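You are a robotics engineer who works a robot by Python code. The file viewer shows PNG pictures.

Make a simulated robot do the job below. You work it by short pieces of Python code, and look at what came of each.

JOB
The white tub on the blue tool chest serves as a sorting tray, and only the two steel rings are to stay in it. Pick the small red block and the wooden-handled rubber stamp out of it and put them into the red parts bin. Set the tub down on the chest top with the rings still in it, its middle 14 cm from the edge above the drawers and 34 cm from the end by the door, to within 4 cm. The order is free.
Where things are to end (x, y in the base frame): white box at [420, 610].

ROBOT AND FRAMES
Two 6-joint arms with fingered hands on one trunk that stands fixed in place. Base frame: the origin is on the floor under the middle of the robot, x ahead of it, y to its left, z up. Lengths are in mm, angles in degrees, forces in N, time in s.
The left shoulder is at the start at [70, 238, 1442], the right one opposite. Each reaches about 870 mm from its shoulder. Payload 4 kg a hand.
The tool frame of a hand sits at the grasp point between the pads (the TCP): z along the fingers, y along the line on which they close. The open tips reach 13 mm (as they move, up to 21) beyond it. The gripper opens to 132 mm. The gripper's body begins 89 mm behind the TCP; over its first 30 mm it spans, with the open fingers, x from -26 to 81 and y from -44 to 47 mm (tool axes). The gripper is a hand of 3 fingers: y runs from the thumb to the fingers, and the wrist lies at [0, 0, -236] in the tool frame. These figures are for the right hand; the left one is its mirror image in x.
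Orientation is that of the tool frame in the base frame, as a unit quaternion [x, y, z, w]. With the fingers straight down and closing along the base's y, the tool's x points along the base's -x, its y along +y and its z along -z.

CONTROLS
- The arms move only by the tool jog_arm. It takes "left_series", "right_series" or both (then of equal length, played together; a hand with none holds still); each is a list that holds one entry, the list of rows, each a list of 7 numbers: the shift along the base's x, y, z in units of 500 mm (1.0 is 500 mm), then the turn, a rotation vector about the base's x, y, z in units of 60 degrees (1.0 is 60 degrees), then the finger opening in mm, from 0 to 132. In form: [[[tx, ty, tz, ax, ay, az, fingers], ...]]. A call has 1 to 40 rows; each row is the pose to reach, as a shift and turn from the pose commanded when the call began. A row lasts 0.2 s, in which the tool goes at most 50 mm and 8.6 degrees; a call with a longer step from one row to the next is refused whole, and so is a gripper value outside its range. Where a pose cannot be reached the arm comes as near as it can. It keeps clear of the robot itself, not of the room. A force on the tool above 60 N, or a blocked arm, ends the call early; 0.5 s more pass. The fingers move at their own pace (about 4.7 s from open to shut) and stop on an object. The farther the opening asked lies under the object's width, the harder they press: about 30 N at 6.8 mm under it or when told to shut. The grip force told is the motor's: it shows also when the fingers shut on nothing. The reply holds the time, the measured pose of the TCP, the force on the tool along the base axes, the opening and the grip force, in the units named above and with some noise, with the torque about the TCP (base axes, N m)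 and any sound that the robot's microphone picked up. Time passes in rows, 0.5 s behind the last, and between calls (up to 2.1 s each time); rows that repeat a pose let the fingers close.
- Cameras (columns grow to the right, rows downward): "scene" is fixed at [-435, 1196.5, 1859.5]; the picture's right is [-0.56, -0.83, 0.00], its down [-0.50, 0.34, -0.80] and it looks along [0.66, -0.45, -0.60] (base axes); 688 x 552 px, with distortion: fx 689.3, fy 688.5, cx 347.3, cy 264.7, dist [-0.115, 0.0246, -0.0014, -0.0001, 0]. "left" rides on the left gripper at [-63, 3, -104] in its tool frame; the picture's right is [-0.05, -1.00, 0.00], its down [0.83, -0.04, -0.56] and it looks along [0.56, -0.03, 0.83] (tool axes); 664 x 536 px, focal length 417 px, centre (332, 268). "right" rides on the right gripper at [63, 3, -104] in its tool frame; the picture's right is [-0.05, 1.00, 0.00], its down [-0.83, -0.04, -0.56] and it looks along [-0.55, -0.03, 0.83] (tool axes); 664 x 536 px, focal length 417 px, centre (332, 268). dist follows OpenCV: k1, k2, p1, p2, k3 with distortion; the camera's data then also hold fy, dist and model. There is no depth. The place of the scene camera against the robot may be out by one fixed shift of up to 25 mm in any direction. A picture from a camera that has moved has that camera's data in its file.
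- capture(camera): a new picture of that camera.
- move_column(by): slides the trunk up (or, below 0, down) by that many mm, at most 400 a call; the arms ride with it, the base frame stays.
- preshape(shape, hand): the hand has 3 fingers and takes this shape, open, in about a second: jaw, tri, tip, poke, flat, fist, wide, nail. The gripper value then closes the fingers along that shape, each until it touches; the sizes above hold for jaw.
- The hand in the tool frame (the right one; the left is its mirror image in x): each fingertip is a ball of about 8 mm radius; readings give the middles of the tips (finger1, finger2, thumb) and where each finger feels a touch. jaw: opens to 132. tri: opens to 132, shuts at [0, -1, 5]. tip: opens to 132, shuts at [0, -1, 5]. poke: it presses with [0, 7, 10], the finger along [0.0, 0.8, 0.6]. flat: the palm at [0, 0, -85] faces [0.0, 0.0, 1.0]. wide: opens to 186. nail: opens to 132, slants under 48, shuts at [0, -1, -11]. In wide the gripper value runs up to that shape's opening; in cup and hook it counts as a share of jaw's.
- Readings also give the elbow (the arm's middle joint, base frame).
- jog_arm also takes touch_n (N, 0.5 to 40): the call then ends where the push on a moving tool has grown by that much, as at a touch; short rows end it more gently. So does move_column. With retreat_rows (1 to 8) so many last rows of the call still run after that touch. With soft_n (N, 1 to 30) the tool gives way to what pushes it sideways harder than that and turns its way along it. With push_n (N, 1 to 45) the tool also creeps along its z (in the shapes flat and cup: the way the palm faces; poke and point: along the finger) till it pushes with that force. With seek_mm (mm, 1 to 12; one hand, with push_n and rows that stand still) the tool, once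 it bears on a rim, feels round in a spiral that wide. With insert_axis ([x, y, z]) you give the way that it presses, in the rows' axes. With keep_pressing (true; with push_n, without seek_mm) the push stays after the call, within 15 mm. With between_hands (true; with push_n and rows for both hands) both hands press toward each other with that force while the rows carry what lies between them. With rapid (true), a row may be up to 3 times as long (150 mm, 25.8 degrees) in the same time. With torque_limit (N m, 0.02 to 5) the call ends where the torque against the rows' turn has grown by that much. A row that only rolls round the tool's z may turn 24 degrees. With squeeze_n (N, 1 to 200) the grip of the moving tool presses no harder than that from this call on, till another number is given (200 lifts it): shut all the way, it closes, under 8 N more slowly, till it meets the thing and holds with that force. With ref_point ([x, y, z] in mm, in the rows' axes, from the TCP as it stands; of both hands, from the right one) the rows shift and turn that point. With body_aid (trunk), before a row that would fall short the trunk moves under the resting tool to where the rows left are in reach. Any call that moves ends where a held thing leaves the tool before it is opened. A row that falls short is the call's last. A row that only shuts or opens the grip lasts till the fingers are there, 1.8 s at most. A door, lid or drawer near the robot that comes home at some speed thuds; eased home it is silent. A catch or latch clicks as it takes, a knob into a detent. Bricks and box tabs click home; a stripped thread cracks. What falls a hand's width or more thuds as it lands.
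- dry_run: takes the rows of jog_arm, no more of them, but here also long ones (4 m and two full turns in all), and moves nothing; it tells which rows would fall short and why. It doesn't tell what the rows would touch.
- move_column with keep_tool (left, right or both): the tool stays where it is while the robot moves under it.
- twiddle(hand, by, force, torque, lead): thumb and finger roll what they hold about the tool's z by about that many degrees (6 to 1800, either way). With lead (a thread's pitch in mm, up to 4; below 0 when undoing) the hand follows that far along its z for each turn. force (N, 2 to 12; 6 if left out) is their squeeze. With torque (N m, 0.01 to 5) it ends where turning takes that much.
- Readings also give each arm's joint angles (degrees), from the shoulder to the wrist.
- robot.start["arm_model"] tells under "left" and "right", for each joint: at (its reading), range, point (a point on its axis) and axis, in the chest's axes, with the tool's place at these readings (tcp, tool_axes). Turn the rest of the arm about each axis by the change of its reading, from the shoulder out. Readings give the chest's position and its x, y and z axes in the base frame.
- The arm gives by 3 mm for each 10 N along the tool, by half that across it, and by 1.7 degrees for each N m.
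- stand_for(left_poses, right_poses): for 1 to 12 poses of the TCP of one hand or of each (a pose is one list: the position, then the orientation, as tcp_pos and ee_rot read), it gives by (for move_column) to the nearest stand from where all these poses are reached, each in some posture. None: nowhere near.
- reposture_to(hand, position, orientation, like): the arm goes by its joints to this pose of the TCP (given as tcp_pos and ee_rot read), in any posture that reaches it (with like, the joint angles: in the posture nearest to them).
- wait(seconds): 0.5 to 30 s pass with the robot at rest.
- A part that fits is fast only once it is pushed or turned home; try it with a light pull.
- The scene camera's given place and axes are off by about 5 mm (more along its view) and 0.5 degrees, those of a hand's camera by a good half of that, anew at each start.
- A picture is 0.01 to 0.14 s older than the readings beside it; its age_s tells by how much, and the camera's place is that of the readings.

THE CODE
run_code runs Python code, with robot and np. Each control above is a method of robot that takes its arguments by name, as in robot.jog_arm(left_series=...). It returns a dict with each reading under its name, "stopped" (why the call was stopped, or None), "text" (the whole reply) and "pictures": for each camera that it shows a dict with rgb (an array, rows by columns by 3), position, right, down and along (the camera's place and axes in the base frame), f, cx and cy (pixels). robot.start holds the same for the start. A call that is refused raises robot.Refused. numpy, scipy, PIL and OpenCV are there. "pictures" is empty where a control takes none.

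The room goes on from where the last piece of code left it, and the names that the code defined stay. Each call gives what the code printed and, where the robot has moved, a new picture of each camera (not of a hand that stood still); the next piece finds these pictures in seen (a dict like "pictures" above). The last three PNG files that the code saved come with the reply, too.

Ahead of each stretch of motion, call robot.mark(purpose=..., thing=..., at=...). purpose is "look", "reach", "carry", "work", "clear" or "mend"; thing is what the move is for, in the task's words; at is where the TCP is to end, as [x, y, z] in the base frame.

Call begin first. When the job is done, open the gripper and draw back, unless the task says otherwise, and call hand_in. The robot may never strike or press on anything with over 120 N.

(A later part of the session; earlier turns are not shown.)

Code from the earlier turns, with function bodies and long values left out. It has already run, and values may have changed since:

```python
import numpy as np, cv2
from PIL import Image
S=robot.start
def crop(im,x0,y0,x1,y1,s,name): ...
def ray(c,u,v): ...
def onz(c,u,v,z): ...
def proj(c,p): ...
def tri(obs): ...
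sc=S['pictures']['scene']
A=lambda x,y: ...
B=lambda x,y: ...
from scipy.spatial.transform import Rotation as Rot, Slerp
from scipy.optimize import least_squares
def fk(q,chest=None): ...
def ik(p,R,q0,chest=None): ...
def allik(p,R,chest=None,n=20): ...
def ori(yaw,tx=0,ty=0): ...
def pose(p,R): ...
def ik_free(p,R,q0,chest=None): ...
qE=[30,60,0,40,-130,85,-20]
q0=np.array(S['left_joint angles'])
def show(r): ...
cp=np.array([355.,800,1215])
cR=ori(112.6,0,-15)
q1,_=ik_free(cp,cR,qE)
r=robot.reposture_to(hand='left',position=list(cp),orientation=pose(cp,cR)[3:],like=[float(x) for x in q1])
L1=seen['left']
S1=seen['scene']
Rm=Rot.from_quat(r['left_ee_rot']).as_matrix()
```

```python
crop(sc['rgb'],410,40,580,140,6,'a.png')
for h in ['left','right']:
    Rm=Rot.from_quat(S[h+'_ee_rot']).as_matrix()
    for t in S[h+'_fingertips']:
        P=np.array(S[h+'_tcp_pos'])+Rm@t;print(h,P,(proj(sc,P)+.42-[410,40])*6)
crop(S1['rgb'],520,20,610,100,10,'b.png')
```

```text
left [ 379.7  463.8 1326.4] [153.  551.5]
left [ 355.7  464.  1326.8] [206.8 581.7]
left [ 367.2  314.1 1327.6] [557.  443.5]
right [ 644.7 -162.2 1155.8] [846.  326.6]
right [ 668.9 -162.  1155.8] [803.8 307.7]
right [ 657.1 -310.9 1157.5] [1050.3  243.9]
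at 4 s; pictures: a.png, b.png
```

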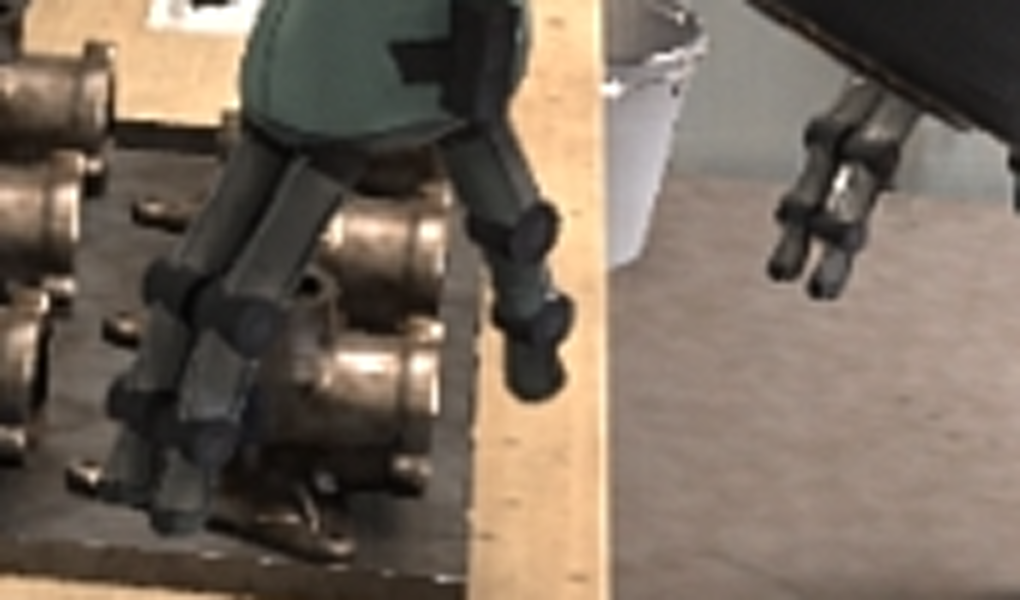

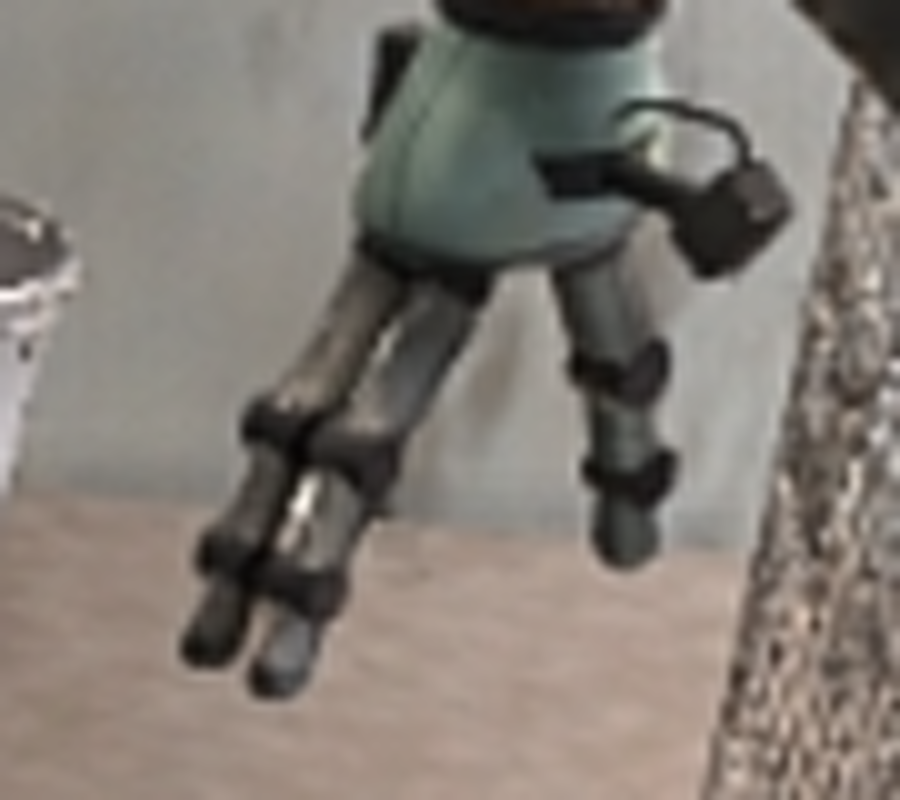

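```python
def px(x0,y0,s): return lambda x,y:(x0+(x+.5)/s-.5,y0+(y+.5)/s-.5)
a=px(410,40,6);b=px(520,20,10);c=px(210,120,7);D=px(290,0,3);Cc=px(120,150,3)
known=[((379.7,463.8,1326.4),a(128,478)),((355.7,464,1326.8),a(178,507)),((367.2,314.1,1327.6),a(534,374)),
((644.7,-162.2,1155.8),b(277,672)),((668.9,-162,1155.8),b(208,642)),((657.1,-310.9,1157.5),b(626,540)),
((281.6,782.3,1213.5),c(654,1008)),((290.3,760.7,1207.6),c(719,977)),((424.5,828.5,1211.2),c(162,780))]
pairs=[(Cc(820,873),(1,79)),(A(338,498),D(665,356)),(A(575,342),D(558,857)),(A(588,512),D(368,610)),(A(697,414),D(346,854)),(A(435,562),D(522,477)),(A(272,632),D(662,237))]
def adj(c,x):
    d=dict(c);R=Rot.from_rotvec(np.radians(x[3:6])).as_matrix()
    d['position']=np.array(c['position'])+x[:3]
    for k in('right','down','along'):d[k]=R@np.array(c[k])
    return d
def res(x):
    c=adj(sc,x);o=[]
    for P,uv in known:o+=list((proj(c,P)-uv)/0.7)
    for s,l in pairs:
        P,_=tri([(c,*s),(L1,*l)]);o+=list((proj(c,P)-s)/1.0)
    return np.r_[o,x[:3]/15,x[3:]/0.4]
f=least_squares(res,np.zeros(6));XS=f.x;print(np.round(XS*100)/100,f.fun)
sc2=adj(sc,XS)
for n,(s,l) in zip('corner knob ring1 blockA blockB stampA stampB'.split(),pairs):print(n,tri([(sc2,*s),(L1,*l)]))
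print('rim',tri([(sc2,*A(938,268)),(L1,*D(76,1140))]),tri([(sc2,*A(562,118)),(L1,*D(790,1156))]))
print('rim inner',tri([(sc2,*A(920,272)),(L1,*D(96,1128))]),tri([(sc2,*A(562,127)),(L1,*D(778,1141))]))
for z in[1075,1085,1095]:
    print(z,'L near wall inner',onz(L1,*D(112,0),z),onz(L1,*D(88,1090),z),'outer',onz(L1,*D(51,0),z),onz(L1,*D(35,1090),z),'far inner',onz(L1,*D(1053,0),z),onz(L1,*D(793,1100),z),'end inner',onz(L1,*D(130,1135),z),onz(L1,*D(740,1151),z))
    print('  S near wall inner',onz(sc2,*A(480,690),z),onz(sc2,*A(915,282),z),'far inner',onz(sc2,*A(100,477),z),onz(sc2,*A(535,138),z),'end inner',onz(sc2,*A(590,133),z),onz(sc2,*A(905,260),z),'door end inner',onz(sc2,*A(125,560),z),onz(sc2,*A(410,708),z))
```

```text
[ -7.3  -5.3 -29.4  -0.   -0.5  -0.2] [-0.9  0.5  0.2  0.5 -0.2  0.   0.6 -0.1  0.3 -0.2 -0.4 -0.6  0.7 -0.1
  0.7 -0.2  0.6 -0.3 -1.4  0.8 -0.3 -0.1 -1.1  0.1 -1.   0.1 -0.5  0.1
 -0.   0.  -0.5 -0.1 -0.5 -0.4 -2.  -0.  -1.2 -0.5]
corner (array([ 91.7, 749.5, 968.8]), [2.6, 2.6])
knob (array([ 449.1,  888.4, 1033.4]), [0.6, 0.6])
ring1 (array([ 499.1,  770.6, 1017.2]), [2.1, 2.1])
blockA (array([ 423.7,  806.4, 1004.3]), [1.8, 1.8])
blockB (array([ 453.5,  743.3, 1000.1]), [0.9, 0.9])
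stampA (array([449.3, 855.7, 986. ]), [0.1, 0.1])
stampB (array([450.2, 921. , 985.2]), [0.9, 0.9])
rim (array([ 408.1,  663.3, 1062.4]), [1.3, 1.3]) (array([ 565.4,  736.8, 1069.2]), [2.9, 2.9])
rim inner (array([ 411.4,  668.6, 1061.3]), [0.7, 0.7]) (array([ 561.2,  738.9, 1068.2]), [2.7, 2.7])
1075 L near wall inner [ 312.4  888.4 1075. ] [ 401.7  686.2 1075. ] outer [ 302.7  883.7 1075. ] [ 390.5  680.9 1075. ] far inner [ 463.6  961.  1075. ] [ 553.6  754.4 1075. ] end inner [ 415.8  679.3 1075. ] [ 550.3  737.3 1075. ]
  S near wall inner [ 293.7  905.8 1075. ] [ 392.6  681.7 1075. ] far inner [ 457.2  966.4 1075. ] [ 550.   752.8 1075. ] end inner [ 541.   733.9 1075. ] [ 405.6  677.7 1075. ] door end inner [ 413.3  975.4 1075. ] [ 298.8  927.6 1075. ]
1085 L near wall inner [ 313.5  886.2 1085. ] [ 399.2  691.8 1085. ] outer [ 304.1  881.7 1085. ] [ 388.5  686.8 1085. ] far inner [ 458.7  955.9 1085. ] [ 545.2  757.4 1085. ] end inner [ 412.9  685.3 1085. ] [ 542.  741. 1085.]
  S near wall inner [ 284.   909.6 1085. ] [ 381.5  688.5 1085. ] far inner [ 445.3  969.4 1085. ] [ 536.8  758.6 1085. ] end inner [ 527.9  740.  1085. ] [ 394.4  684.5 1085. ] door end inner [ 401.9  978.3 1085. ] [ 289.   931.1 1085. ]
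1095 L near wall inner [ 314.5  883.9 1095. ] [ 396.8  697.5 1095. ] outer [ 305.5  879.6 1095. ] [ 386.5  692.7 1095. ] far inner [ 453.9  950.9 1095. ] [ 536.8  760.4 1095. ] end inner [ 409.9  691.2 1095. ] [ 533.8  744.7 1095. ]
  S near wall inner [ 274.2  913.4 1095. ] [ 370.5  695.2 1095. ] far inner [ 433.4  972.4 1095. ] [ 523.7  764.4 1095. ] end inner [ 514.9  746.  1095. ] [ 383.1  691.3 1095. ] door end inner [ 390.6  981.1 1095. ] [ 279.2  934.6 1095. ]
at 4 s; pictures: none, as the robot has not moved
```

```python
z=1063
a1=onz(L1,*D(112,0),z);a2=onz(L1,*D(88,1090),z)
U=(a2-a1)/np.linalg.norm(a2-a1);V=np.array([-U[1],U[0],0]);print(U*100,np.degrees(np.arctan2(U[1],U[0])))
O=a1
def uv(p):return np.array([(p-O)@U,(p-O)@V])
for n,c,ps,zz in [('near in',L1,[D(112,0),D(88,1090)],z),('near out',L1,[D(51,0),D(35,1090)],z),('far in',L1,[D(1053,0),D(793,1100)],z),('end in',L1,[D(130,1135),D(740,1151)],z),
 ('S near',sc2,[A(480,690),A(915,282)],z),('S far',sc2,[A(100,477),A(535,138)],z),('S end',sc2,[A(590,133),A(905,260)],z),('S door end',sc2,[A(125,560),A(410,708)],z),
 ('floor',L1,[D(148,10),D(775,15),D(110,955),D(640,975),D(130,600)],967),
 ('block',L1,[D(188,605),D(368,610),D(346,854),D(177,848)],1002),('ring1',L1,[D(558,857),D(428,857),D(688,857)],1017),('ring2',L1,[D(318,204),D(166,204),D(470,204)],1010),('knob',L1,[D(665,356),D(665,285),D(665,428)],1033),('stamp',L1,[D(556,233),D(662,237),D(625,482),D(522,477)],986)]:
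    print(n,[uv(onz(c,*p,zz)) for p in ps])
print(tri([(sc2,*A(458,668)),(L1,*D(318,204))]))
for zz in[960,965,970]:print(zz,uv(onz(sc2,*A(500,900),zz)),uv(onz(sc2,*A(915,497),zz)),uv(onz(sc2,*A(200,785),zz)),uv(onz(sc2,*A(440,910),zz)))
for zz in [970,975]:
    a=onz(sc2,*Cc(824,880),zz);b=onz(sc2,*Cc(941,187),zz);c=onz(sc2,*Cc(372,129),zz)
    e=(b-a)/np.linalg.norm(b-a);n=np.array([-e[1],e[0],0]);print(a,b,c,np.degrees(np.arctan2(e[1],e[0])),a+340*e+140*n)
    print(onz(L1,-4,75,zz),onz(L1,253,535,zz))
print('bin bottom',onz(sc2,*B(195,420),963),onz(sc2,*B(565,505),963))
for zz in [1030,1040]:print(zz,[onz(sc2,*B(*p),zz) for p in [(180,252),(275,132),(665,210),(587,347)]])
```

```text
[ 40.4 -91.5   0. ] -66.18019375502733
near in [array([0., 0.]), array([231.4,  -0. ])]
near out [array([  0.4, -11.3]), array([231.7, -13. ])]
far in [array([ -5.6, 175.5]), array([230.3, 174.3])]
end in [array([244. ,  10.7]), array([245.3, 163.9])]
S near [array([-11.7,  -1.1]), array([237.2,  -1.2])]
S far [array([ -0.9, 175.7]), array([235.7, 174.3])]
S end [array([249.6, 158.1]), array([246.3,   9.3])]
S door end [array([-27.3, 138.6]), array([-29.8,  12.5])]
floor [array([-21.9,   8.5]), array([-25.8, 167.7]), array([241. ,   5.4]), array([244., 177.]), array([127.2,   8.4])]
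block [array([122.2,  23.1]), array([122.3,  70.7]), array([191.3,  70.8]), array([190.7,  23.1])]
ring1 [array([185., 125.]), array([185.9,  89.8]), array([184.1, 160.2])]
ring2 [array([26.5, 48.7]), array([27.6, 13.3]), array([25.4, 84.1])]
knob [array([ 57.9, 125.9]), array([ 43.2, 123.4]), array([ 73.4, 128.5])]
stamp [array([ 28.3, 112.9]), array([ 28.4, 139.9]), array([ 88.7, 140. ]), array([ 88.2, 112.1])]
(array([ 365.6,  885.1, 1015.6]), [0.4, 0.4])
960 [-10.6   5.2] [234.7   0.4] [-25.2 128.3] [-24.9  19.5]
965 [-13.8   1.9] [230.1  -2.8] [-28.4 124.3] [-28.1  16.1]
970 [-17.1  -1.4] [225.4  -6.1] [-31.6 120.3] [-31.3  12.7]
[ 86.1 748.4 970. ] [568.1 267.7 970. ] [897.9 590.9 970. ] -44.91966937574794 [425.7 607.4 970. ]
[ 89.6 753.5 970. ] [454.3 385.8 970. ]
[ 83. 751. 975.] [562.2 273.  975. ] [890.1 594.4 975. ] -44.919669375747944 [422.6 610.  975. ]
[ 93.  754.6 975. ] [452.7 392.  975. ]
bin bottom [648.9 496.3 963. ] [525.6 415.5 963. ]
1030 [array([ 660.9,  493.7, 1030. ]), array([ 714.3,  415.3, 1030. ]), array([ 583.1,  327.6, 1030. ]), array([ 524.5,  409.4, 1030. ])]
1040 [array([ 647.1,  502.4, 1040. ]), array([ 699.8,  425. , 1040. ]), array([ 570.3,  338.4, 1040. ]), array([ 512.4,  419.2, 1040. ])]
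at 4 s; pictures: none, as the robot has not moved
```

```python
from scipy.interpolate import CubicSpline
cg=132.
def mkrows(poses):
    rows=[]
    for p,R,g in poses:
        rv=np.degrees(Rot.from_matrix(R@cR.T).as_rotvec())
        rows.append([float(x) for x in np.r_[(np.array(p)-cp)/500,rv/60,g]])
    return rows
def ease(n): 
    t=np.arange(1,n+1)/n;return t*t*(3-2*t)
def line(p,R,g,n,p0=None,R0=None):
    p0=cp if p0 is None else np.array(p0,float);R0=cR if R0 is None else R0
    sl=Slerp([0,1],Rot.from_matrix([R0,R]))
    return [(p0+(np.array(p)-p0)*s,sl(s).as_matrix(),g) for s in ease(n)]
def go(poses,**kw):
    global cp,cR,cg,r
    r=robot.jog_arm(left_series=[mkrows(poses)],**kw)
    if r['stopped'] is None: cp=np.array(poses[-1][0],float);cR=poses[-1][1]
    else: cp=np.array(r['left_tcp_pos']);cR=Rot.from_quat(r['left_ee_rot']).as_matrix()
    cg=poses[-1][2]
    print('\n'.join(l for l in r['text'].split('\n') if not l.startswith(('right','chest a','trunk'))));print('stopped',r['stopped'],'cmd',cp)
    return r
def T(u,v,z): p=O+u*U+v*V;p[2]=z;return p
YAW0=113.8
gp=T(104,-1,1012);print(gp)
robot.mark(purpose='reach',thing='white tub',at=[float(x) for x in gp])
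ps=line(gp,ori(YAW0,0,-15),42,16)
go(ps)
```

```text
[ 352.2  795.5 1012. ]
time: 7.7
left_tcp_pos: [351.6, 794.9, 1011.7]
left_ee_rot: [0.83, -0.542, -0.11, -0.071]
left_ft_force: [-0.4, 0.0, -0.5]
left_wrist_torque: [0.01, 0.04, -0.02]
left_grip_width: 42.3
left_finger_force: 0.0
left_shape: jaw
left_fingertips: [[-12.7, 29.0, 5.1], [12.0, 29.1, 5.3], [0.0, -29.4, 4.1]]
left_joint angles: [21.2, 59.4, 0.0, 40.2, -140.5, 78.1, -15.4]
left_elbow: [158.3, 515.2, 1303.5]
left joints allow a turn about the tool's z of: [150.0, -180.0]
chest position: [4.2, 2.8, 1442.2]
stopped None cmd [ 352.2  795.5 1012. ]
at 8 s; pictures: scene, left
```

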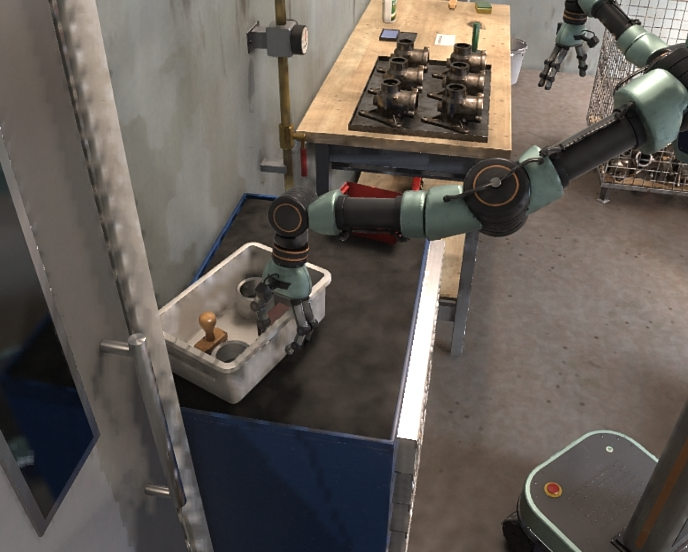

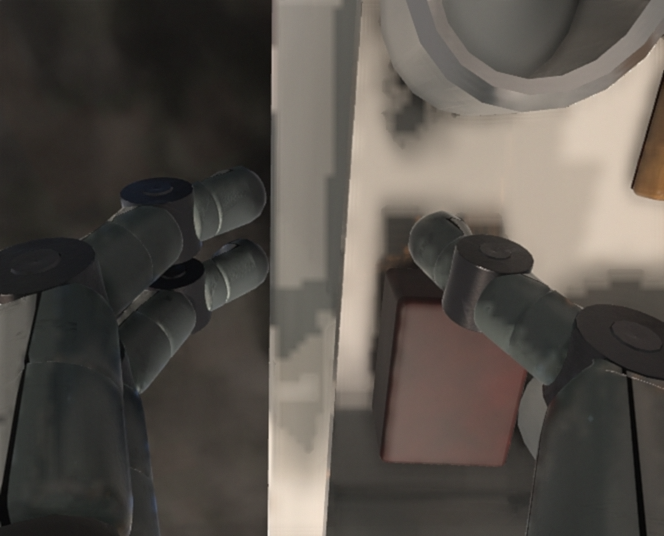

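```python
L2=seen['left']
print('block',tri([(L2,384,461),(L1,*D(177,848))]),tri([(L2,503,466),(L1,*D(346,854))]),tri([(L2,400,299),(L1,*D(188,605))]))
for z in [1058,1063,1068]:print(z,[uv(onz(L2,*p,z)) for p in [(272,0),(362,0),(268,535),(329,535)]])
go([(cp,cR,0.)])
```

```text
block (array([ 409.7,  725.5, 1000.3]), [0.1, 0.1]) (array([453.7, 743.5, 999.4]), [0.6, 0.6]) (array([ 381.2,  788.3, 1003.1]), [0.5, 0.5])
1058 [array([ 53.6, -12.7]), array([52.9,  0.4]), array([158.3, -13.4]), array([157.9,   0.3])]
1063 [array([ 54.8, -12. ]), array([54.2,  0. ]), array([152. , -12.7]), array([151.7,   0. ])]
1068 [array([ 56. , -11.4]), array([55.5, -0.3]), array([145.7, -12.1]), array([145.4,  -0.3])]
time: 10.0
left_tcp_pos: [352.8, 795.4, 1012.8]
left_ee_rot: [0.83, -0.542, -0.11, -0.071]
left_ft_force: [1.5, 0.9, 0.9]
left_mean force: [0.3, -0.01, 0.05]
left_wrist_torque: [-0.01, -0.04, 0.01]
left_grip_width: 0.0
left_finger_force: 30.3
left_shape: jaw
left_fingertips: [[-11.7, 7.9, 4.8], [11.9, 7.4, 5.3], [-0.2, -5.4, 3.8]]
left_touch: [[-12.3, 2.5, 5.0], [12.1, 3.7, 4.8], [0.0, -0.2, 4.0]]
left_joint angles: [21.4, 59.4, 0.0, 40.1, -140.6, 78.1, -15.4]
left_elbow: [158.3, 515.2, 1303.5]
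left joints allow a turn about the tool's z of: [150.0, -180.0]
chest position: [3.9, 1.7, 1442.1]
stopped None cmd [ 352.2  795.5 1012. ]
at 10 s; pictures: scene, left
```

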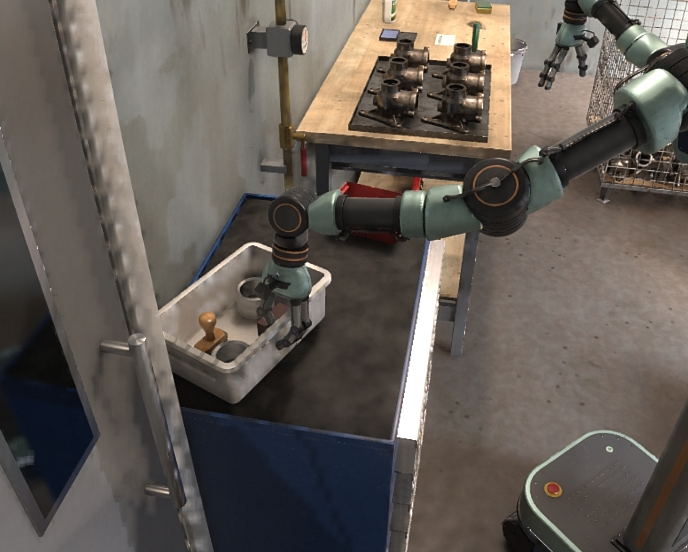

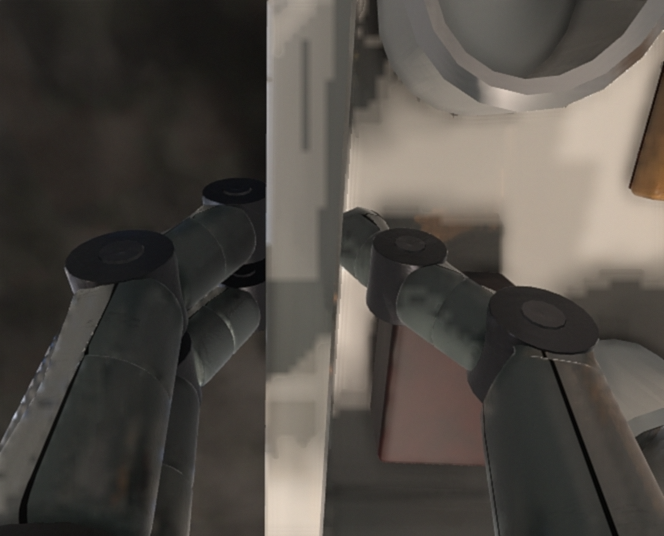

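```python
TC0=T(108.5,87.5,1063);print(TC0)
dyaw=-44.9+66.2
Rz=lambda a:Rot.from_euler('z',a,degrees=True).as_matrix()
GOAL=np.array([421.,611,1063])
G0=cp.copy();GR0=cR.copy()
endp=GOAL+Rz(dyaw)@(G0-TC0);print(endp)
robot.mark(purpose='carry',thing='white tub',at=[float(x) for x in endp])
go(line(cp+[0,0,20],cR,0.,5))
```

```text
[ 435.   827.2 1063. ]
[ 355.4  551.5 1012. ]
time: 11.5
left_tcp_pos: [356.2, 797.2, 1031.9]
left_ee_rot: [0.83, -0.543, -0.11, -0.07]
left_ft_force: [1.9, 0.8, -15.6]
left_wrist_torque: [-0.03, 0.05, -0.01]
left_grip_width: 0.0
left_finger_force: 29.9
left_shape: jaw
left_fingertips: [[-12.0, 7.4, 4.9], [11.9, 7.4, 5.3], [-0.2, -5.4, 3.8]]
left_touch: [[-11.2, 2.6, 5.0], [11.7, 2.9, 5.3], [0.0, 0.3, 2.9]]
left_joint angles: [18.4, 62.1, 0.0, 45.2, -137.3, 81.0, -13.3]
left_elbow: [146.4, 519.3, 1310.6]
left joints allow a turn about the tool's z of: [150.0, -180.0]
chest position: [6.9, 6.3, 1441.4]
stopped None cmd [ 352.2  795.5 1032. ]
at 12 s; pictures: scene, left
```

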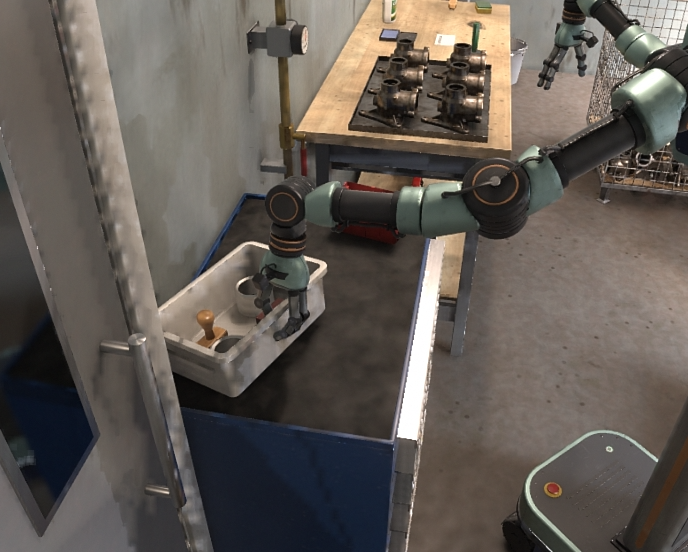

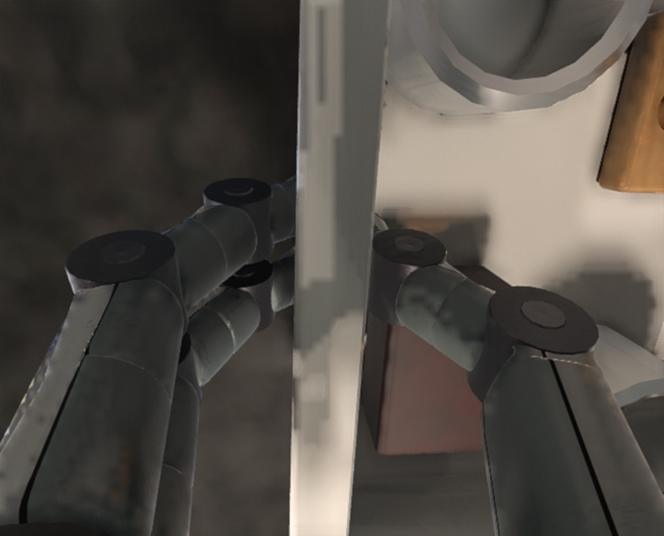

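```python
ps=line([376,688,1022],ori(YAW0+17,0,-15),0.,11)
print(robot.dry_run(left_series=[mkrows(ps)])['text'])
go(ps)
```

```text
every row is in reach
left fingertips at the last pose, as now bent (base frame): [[362.0, 692.0, 1021.0], [377.0, 675.0, 1014.0], [380.0, 692.0, 1018.0]]
time: 14.0
left_tcp_pos: [376.7, 689.0, 1020.9]
left_ee_rot: [0.901, -0.414, -0.119, -0.052]
left_ft_force: [-1.4, 1.9, -15.6]
left_wrist_torque: [0.04, 0.03, 0.19]
left_grip_width: 0.0
left_finger_force: 29.8
left_shape: jaw
left_fingertips: [[-12.3, 8.4, 4.8], [11.9, 7.3, 4.9], [-0.2, -5.4, 3.8]]
left_touch: [[-11.8, 5.4, 5.7], [11.1, 2.2, 4.1], [0.7, -0.4, 2.8]]
left_joint angles: [8.4, 59.6, 0.0, 68.2, -135.2, 92.8, 22.0]
left_elbow: [125.4, 515.7, 1286.6]
left joints allow a turn about the tool's z of: [190.0, -150.0]
chest position: [6.0, 5.6, 1441.1]
stopped None cmd [ 376.  688. 1022.]
at 14 s; pictures: scene, left
```

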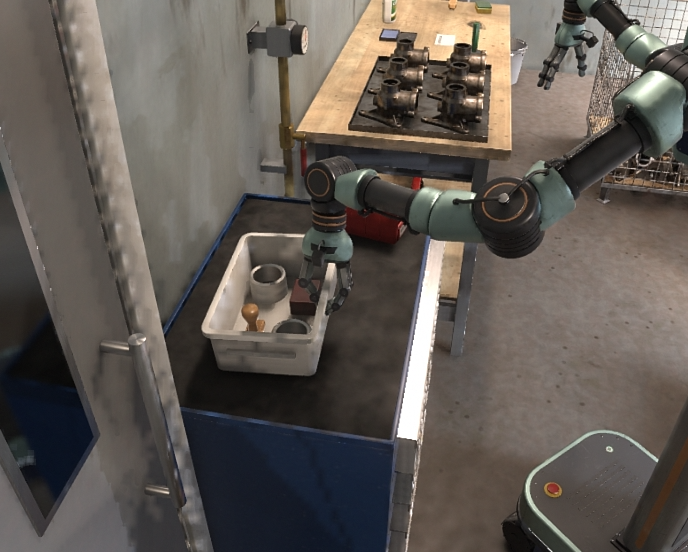

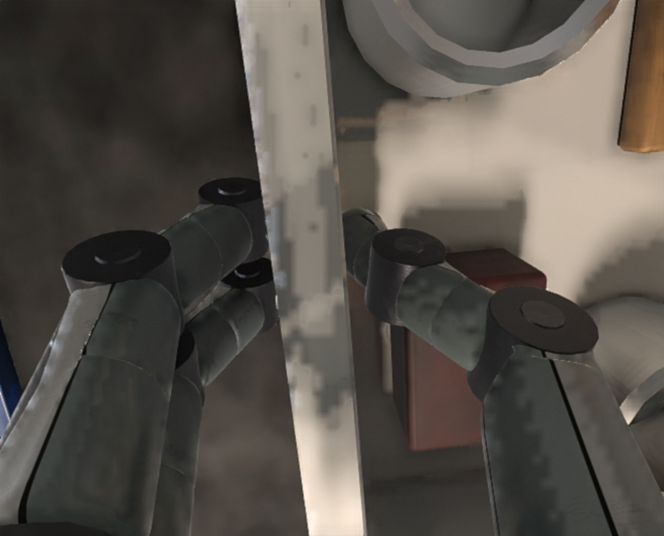

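```python
L3=seen['left'];S3=adj(seen['scene'],XS)
a1=onz(L3,325,0,1072);a2=onz(L3,367,535,1072);d=a2-a1;print(a1,a2,np.degrees(np.arctan2(d[1],d[0])))
crop(S3['rgb'],180,210,400,400,5,'a.png')
def sim(G,h,path,L):
    G=np.array(G,float);h=np.radians(h);out=[]
    for q in path:
        d=(np.array(q)-G)/50
        for i in range(50):
            h+=d@[np.cos(h),np.sin(h)]/L;G=G+d
        u=np.array([np.cos(h),np.sin(h)]);v=np.array([-u[1],u[0]])
        out.append((round(np.degrees(h),1),G+4.5*u+88.5*v,'corner',G+154*u-11*v))
    return out
h=np.degrees(np.arctan2(d[1],d[0]))
for L in[230,262,300,345]:
    print(L,sim((352,795.5),-66.2,[(376.7,689)],L)[0][0],sim((376.7,689),h,[(364,541)],L))
```

```text
[ 340.9  725.6 1072. ] [ 414.9  660.3 1072. ] -41.470419799288095
230 -41.4 [(np.float64(-24.5), array([404.8, 619.7]), 'corner', array([499.6, 467.2]))]
262 -44.1 [(np.float64(-26.1), array([406.9, 618.5]), 'corner', array([497.5, 463.4]))]
300 -46.7 [(np.float64(-27.6), array([409. , 617.3]), 'corner', array([495.3, 459.8]))]
345 -49.1 [(np.float64(-29.1), array([411. , 616.1]), 'corner', array([493.2, 456.5]))]
at 14 s; pictures: a.png
```

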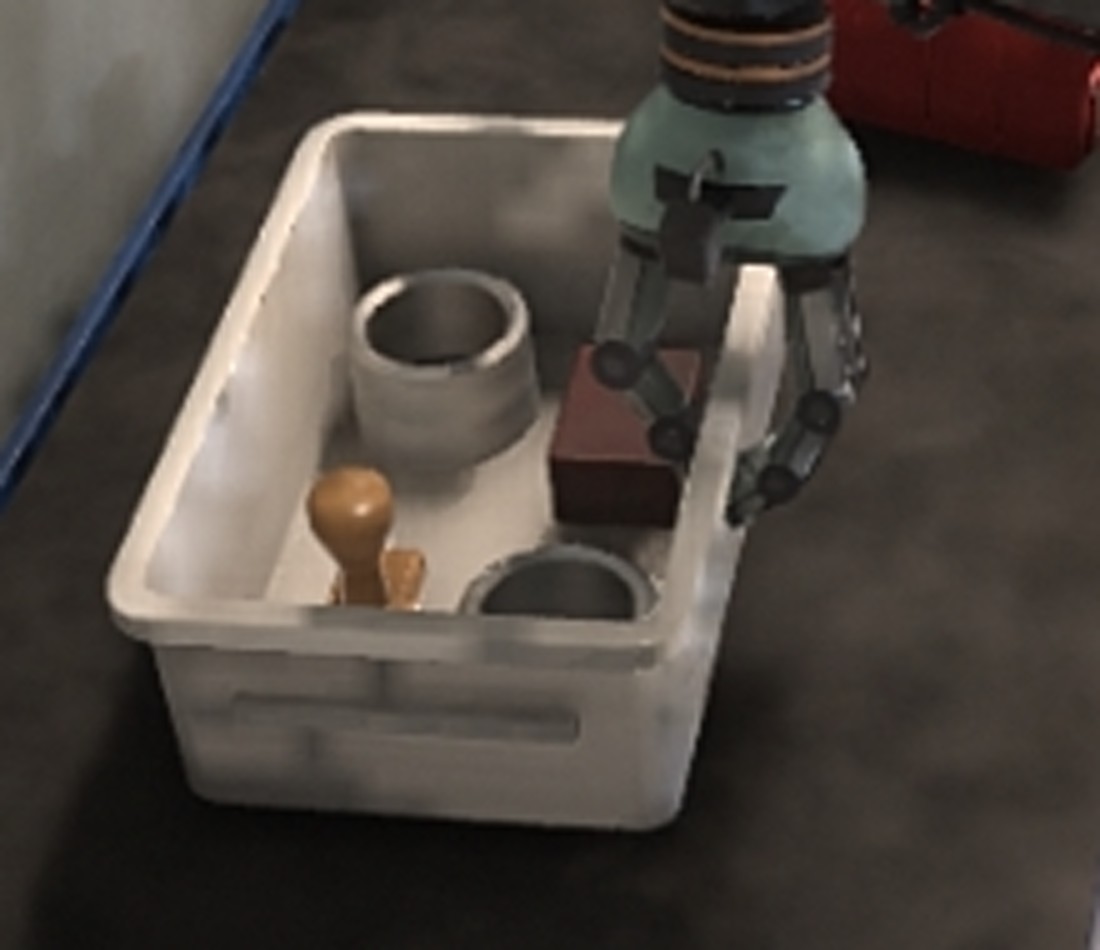

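```python
p0=cp.copy();p1=np.array([366,580,1012.5])
ps=line(p1,ori(YAW0+12,0,-15),0.,11)
zs=np.r_[1022+(1012.3-1022)*ease(3),[1012.3]*8]
ps=[(np.r_[p[:2],z],R,g) for (p,R,g),z in zip(ps,zs)]
print(robot.dry_run(left_series=[mkrows(ps)])['text'])
go(ps)
```

```text
every row is in reach
left fingertips at the last pose, as now bent (base frame): [[351.0, 585.0, 1011.0], [367.0, 567.0, 1005.0], [370.0, 584.0, 1008.0]]
time: 16.6
left_tcp_pos: [366.6, 580.0, 1013.5]
left_ee_rot: [0.884, -0.448, -0.116, -0.059]
left_ft_force: [0.5, 3.2, -7.2]
left_wrist_torque: [0.05, 0.0, 0.32]
left_grip_width: 0.0
left_finger_force: 29.7
left_shape: jaw
left_fingertips: [[-12.3, 10.8, 4.8], [11.6, 4.8, 4.5], [-0.2, -5.4, 3.8]]
left_touch: [[-12.6, 5.5, 4.3], [9.8, -0.3, 3.1], [1.3, -0.5, 4.5]]
left_joint angles: [-5.8, 60.6, 0.0, 93.1, -131.4, 95.0, 39.0]
left_elbow: [83.7, 513.6, 1282.6]
left joints allow a turn about the tool's z of: [210.0, -130.0]
chest position: [4.9, 3.0, 1442.5]
stopped None cmd [ 366.   580.  1012.3]
at 17 s; pictures: scene, left
```

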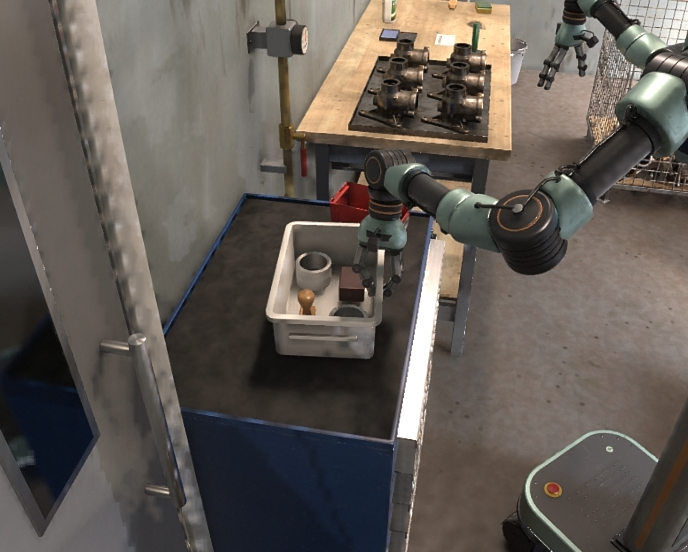

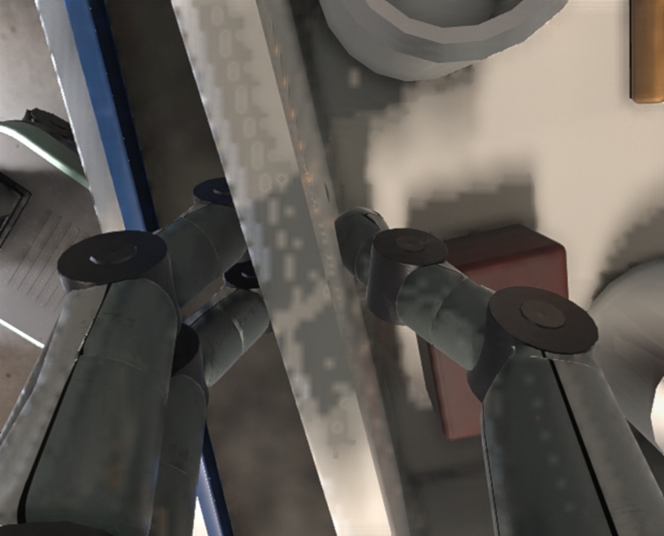

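```python
L4=seen['left'];S4=adj(seen['scene'],XS)
a1=onz(L4,172,0,1063);a2=onz(L4,335,535,1063);d=a2-a1;h=np.degrees(np.arctan2(d[1],d[0]));print(a1,a2,h)
def tubpts(C,h,z,hu,hv,rad):
    pts=[]
    for su,sv,a0 in[(1,1,0),(-1,1,90),(-1,-1,180),(1,-1,270)]:
        for a in np.radians(np.linspace(a0,a0+90,6)):
            q=Rz(h)@np.array([su*(hu-rad)+rad*np.cos(a),sv*(hv-rad)+rad*np.sin(a),0]);pts.append([C[0]+q[0],C[1]+q[1],z])
    return np.array(pts)
def overlay(c,polys,box,s,name):
    x0,y0,x1,y1=box
    im=cv2.resize(np.ascontiguousarray(c['rgb'][y0:y1,x0:x1]),None,fx=s,fy=s,interpolation=cv2.INTER_CUBIC)
    for P in polys:
        q=np.array([(proj(c,p)+.5-[x0,y0])*s-.5 for p in P]).round().astype(np.int32)
        cv2.polylines(im,[q],True,(0,255,0),1)
    Image.fromarray(im).save(name)
u=Rz(h)[:2,0];v=Rz(h)[:2,1];C=np.array([366.6,580])+4.5*u+88.5*v;print(C)
overlay(S4,[tubpts(C,h,1063,137.5,87.5,8),tubpts(C,h,963,136,86,12)],(240,170,460,380),5,'a.png')
print('lip inner',onz(L4,97,0,972),onz(L4,148,232,972),onz(L4,227,535,972),'outer',onz(L4,73,0,972),onz(L4,127,232,972))
E=np.array([.708,-.706]);N=np.array([.706,.708]);CO=np.array([86,750.])
for p in[onz(L4,97,0,972),onz(L4,148,232,972),onz(L4,73,0,972)]:print((p[:2]-CO)@N)
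for L in[345,500]:
    print(sim((376.7,689),-41.5,[(366.6,580)],L)[0][0]);o=sim((366.6,580),h,[(369,540)],L)[0];print(o,'min n of the foot',((tubpts(o[1],o[0],963,138,88,12)[:,:2]-CO)@N).min(),(o[1]-CO)@E,(o[1]-CO)@N)
```

```text
[ 317.2  605.2 1063. ] [ 396.9  543.1 1063. ] -37.93808763224415
[424.6 647. ]
lip inner [261.9 589.  972. ] [314.9 532.8 972. ] [427.8 422.4 972. ] outer [255.9 584.1 972. ] [308.7 527.8 972. ]
10.1662595099312
7.864005623236386
2.489788062249433
-32.0
(np.float64(-33.7), array([421.9, 611.1]), 'corner', array([491. , 445.3])) min n of the foot 27.833477283650453 335.86134476990816 138.79501455614317
-34.7
(np.float64(-35.0), array([423.4, 609.9]), 'corner', array([488.9, 442.7])) min n of the foot 30.622910578269032 337.80170609408316 139.05560404181074
at 17 s; pictures: a.png
```

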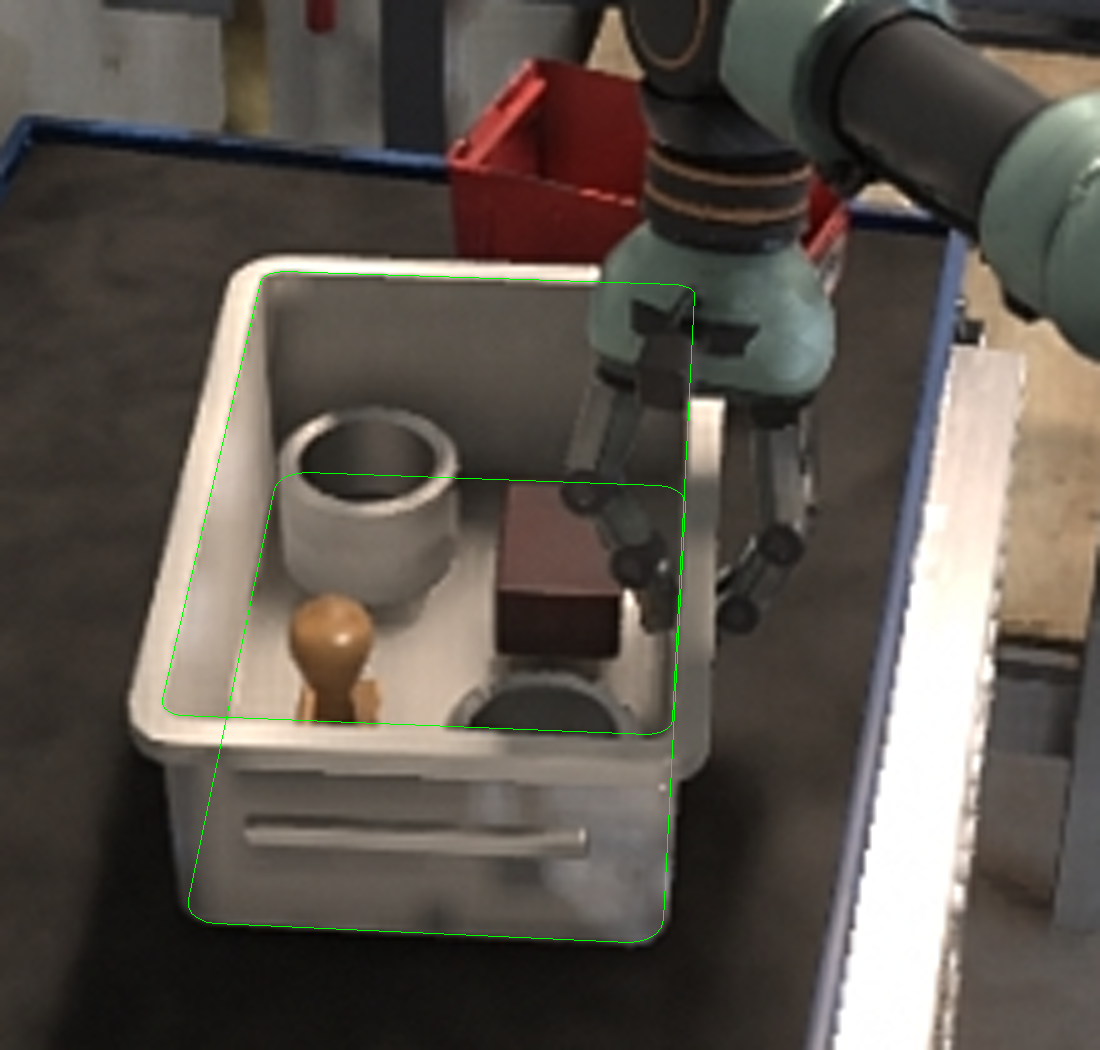

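```python
robot.mark(purpose='carry',thing='white tub',at=[362,543,1011])
go(line([362,543.5,1011],ori(YAW0+9.5,0,-15),0.,6))
```

```text
time: 18.3
left_tcp_pos: [362.1, 545.0, 1013.6]
left_ee_rot: [0.875, -0.466, -0.116, -0.062]
left_ft_force: [0.9, 4.3, -4.1]
left_wrist_torque: [0.04, 0.02, 0.36]
left_grip_width: 0.0
left_finger_force: 30.1
left_shape: jaw
left_fingertips: [[-12.3, 10.8, 4.8], [11.6, 4.8, 4.5], [-0.2, -5.4, 3.8]]
left_touch: [[-12.9, 6.8, 5.2], [10.3, -0.1, 3.4], [2.2, -0.6, 4.3]]
left_joint angles: [-7.5, 58.5, 0.0, 99.8, -133.6, 97.6, 41.7]
left_elbow: [79.9, 510.9, 1272.1]
left joints allow a turn about the tool's z of: [210.0, -130.0]
chest position: [4.5, 2.7, 1442.5]
stopped None cmd [ 362.   543.5 1011. ]
at 18 s; pictures: scene, left
```

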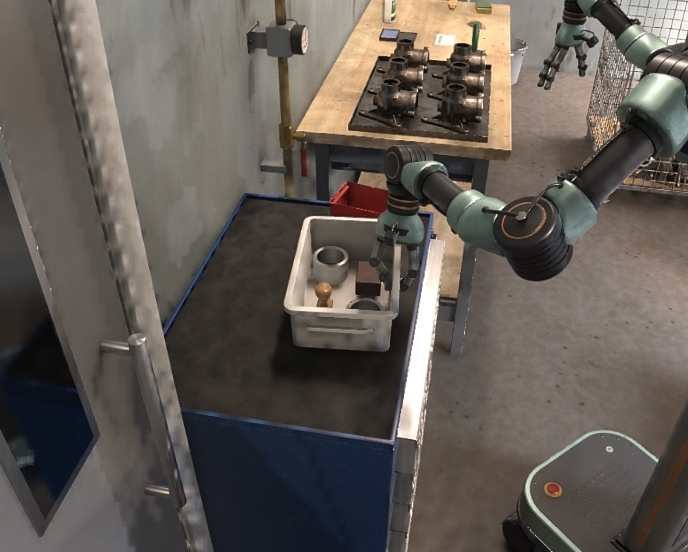

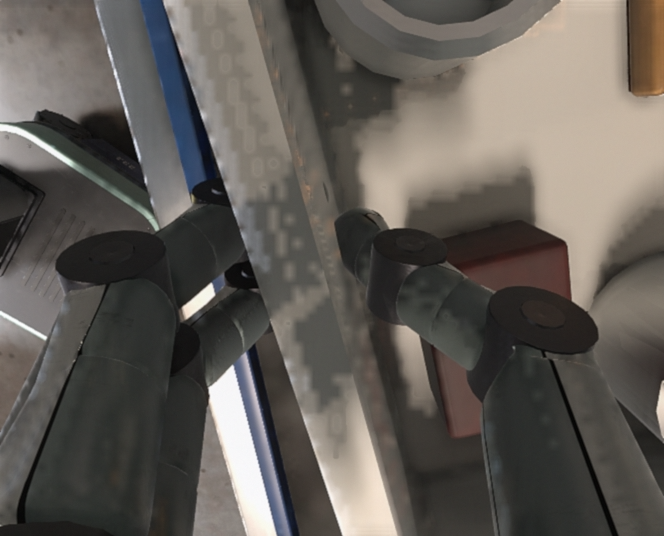

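```python
L5=seen['left'];S5=adj(seen['scene'],XS)
g=cv2.GaussianBlur(L5['rgb'].astype(float).mean(2),(0,0),1)
pts=[]
for y in list(range(5,160,15))+list(range(380,530,15)):
    x0=int(172+(335-172)*y/535);s=np.diff(g[y,x0-25:x0+25]);pts.append(onz(L5,x0-25+s.argmax()+.5,y,1063)[:2])
pts=np.array(pts);m=pts.mean(0);d=np.linalg.svd(pts-m)[2][0];d*=np.sign(d[0]);h=np.degrees(np.arctan2(d[1],d[0]))
u=Rz(h)[:2,0];v=Rz(h)[:2,1];C=np.array(r['left_tcp_pos'][:2])+4.5*u+88.5*v;print(h,C,(C-m)@v,(C-CO)@E,(C-CO)@N)
overlay(S5,[tubpts(C,h,1063,137.5,87.5,8),tubpts(C,h,963,139,89,12)],(260,160,480,370),5,'a.png')
```

```text
-38.836866453148154 [421.1 611.1] 98.39942550967164 335.30733851092134 138.2519600301897
at 18 s; pictures: a.png
```

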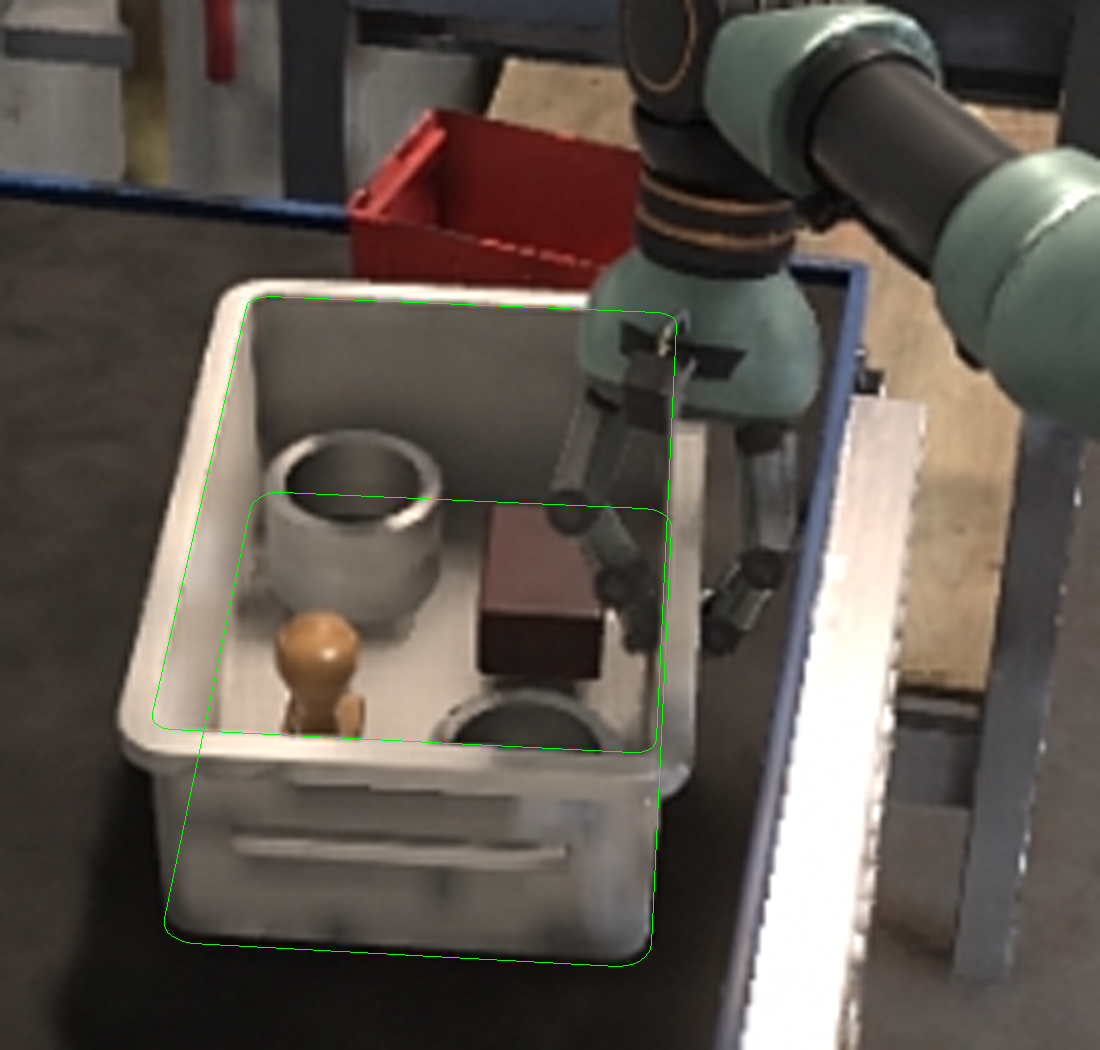

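```python
from scipy.interpolate import PchipInterpolator, CubicHermiteSpline
def oril(yaw,lx=0,ly=0): return Rot.from_rotvec(np.radians([-ly,lx,0])).as_matrix()@ori(yaw)
def chan(keys,n):
    t=np.array([k[0] for k in keys],float);y=np.array([k[1] for k in keys],float)
    d=PchipInterpolator(t,y).derivative()(t);d[0]=0;d[-1]=0
    return CubicHermiteSpline(t,y,d)(np.clip(np.arange(1,n+1),t[0],t[-1]))
def path(n,xy,z,yaw,lean,g):
    XY=chan(xy,n);Zz=chan(z,n);Y=chan(yaw,n);Ln=chan(lean,n)
    G=[[v for t,v in g if t<=i][-1] for i in range(n)]
    return [(np.r_[XY[i],Zz[i]],oril(Y[i],*Ln[i]),float(G[i])) for i in range(n)]
def check(ps,step=2):
    q=np.array(r['left_joint angles']);pp,RR=cp,cR;mx=[0,0]
    for i,(p,R,g) in enumerate(ps):
        q,e=ik_free(p-[5,0,-3],R,q)
        mx=[max(mx[0],np.linalg.norm(p-pp)),max(mx[1],np.degrees(Rot.from_matrix(R@RR.T).magnitude()))];pp,RR=p,R
        if i%step==0 or i==len(ps)-1:print(i,p,q,e)
    t=robot.dry_run(left_series=[mkrows(ps)])['text'];print(mx,t)
    return t.startswith('every row is in reach') and mx[0]<50 and mx[1]<8.6
TH=h;TCn=C.copy();tu=Rz(TH)[:2,0];tv=Rz(TH)[:2,1]
blk=TCn+48*tu-40.5*tv;YB=TH+90;print(blk,YB)
y0=YAW0+9.5;l0=15*Rz(y0-180)[:2,0]
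print(np.abs(oril(y0,*l0)-cR).max())
ps=path(18,[(0,cp[:2]),(4,cp[:2]+[2,-4]),(15,blk)],[(0,cp[2]),(5,1096),(9,1104),(18,1095)],[(0,y0),(4,y0),(7,y0-15),(15,YB+10),(18,YB)],[(0,l0),(5,l0+[2,0]),(18,(0,0))],[(0,92)])
if check(ps):
    robot.mark(purpose='clear',thing='white tub',at=[364,540,1096])
    go([(cp,cR,36.)])
    robot.mark(purpose='reach',thing='small red block',at=[float(blk[0]),float(blk[1]),988])
    go(ps)
```

```text
[433.1 549.5] 51.163133546851846
4.440892098500626e-16
0 [ 362.2  542.9 1019.3] [  -7.6   59.8    0.   100.4 -132.1   97.9   41.7] 0.0
2 [ 363.2  540.1 1063.6] [  -6.6   66.4    0.   103.9 -124.7  101.1   45.1] 0.0
4 [ 366.3  539.7 1096. ] [  -4.3   70.     0.   105.3 -120.2  103.9   43.7] 0.0
6 [ 377.9  541.3 1101.7] [  -0.2   67.     0.   103.3 -122.3  106.7   28.7] 0.0
8 [ 395.1  543.8 1104. ] [   3.9   64.1    0.   100.  -123.6  107.5   13.6] 0.0
10 [ 413.1  546.5 1102.9] [   7.3   62.     0.    96.2 -123.8  106.5   -2.5] 0.0
12 [ 427.3  548.6 1100.2] [   9.1   61.3    0.    92.9 -122.4  104.   -17.1] 0.0
14 [ 433.1  549.5 1097.3] [   8.3   62.6    0.    91.5 -118.9  100.4  -27.8] 0.0
16 [ 433.1  549.5 1095.3] [   6.4   64.6    0.    91.3 -115.5   97.1  -36. ] 0.0
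17 [ 433.1  549.5 1095. ] [   6.1   64.9    0.    91.3 -115.    96.6  -37.7] 0.0
[np.float64(24.372594278679298), np.float64(6.771372384199764)] every row is in reach
left fingertips at the last pose, as now bent (base frame): [[432.0, 565.0, 1090.0], [422.0, 543.0, 1091.0], [438.0, 545.0, 1091.0]]
time: 21.1
left_tcp_pos: [361.5, 544.2, 1013.7]
left_ee_rot: [0.873, -0.47, -0.117, -0.06]
left_ft_force: [0.1, 0.0, -0.1]
left_mean force: [0.06, 0.7, -1.31]
left_wrist_torque: [-0.03, 0.03, 0.02]
left_grip_width: 36.3
left_finger_force: 0.1
left_shape: jaw
left_fingertips: [[-11.7, 26.1, 4.5], [11.9, 25.0, 5.0], [-0.2, -26.6, 3.9]]
left_joint angles: [-7.4, 58.6, 0.0, 99.6, -133.3, 97.6, 41.1]
left_elbow: [78.7, 510.8, 1272.3]
left joints allow a turn about the tool's z of: [210.0, -130.0]
chest position: [3.8, 1.5, 1441.5]
stopped None cmd [ 362.   543.5 1011. ]
time: 25.0
left_tcp_pos: [433.5, 548.6, 1095.0]
left_ee_rot: [-0.43, 0.903, 0.0, -0.001]
left_ft_force: [-0.2, 0.5, 0.1]
left_wrist_torque: [-0.02, -0.01, 0.0]
left_grip_width: 91.9
left_finger_force: 0.0
left_shape: jaw
left_fingertips: [[-11.6, 54.4, 5.3], [12.2, 53.2, 6.0], [-0.3, -55.6, 3.5]]
left_joint angles: [6.4, 64.4, 0.0, 91.2, -115.5, 97.0, -37.9]
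left_elbow: [115.6, 529.2, 1308.1]
left joints allow a turn about the tool's z of: [130.0, -210.0]
chest position: [3.9, 1.7, 1441.5]
stopped None cmd [ 433.1  549.5 1095. ]
at 25 s; pictures: scene, left
```

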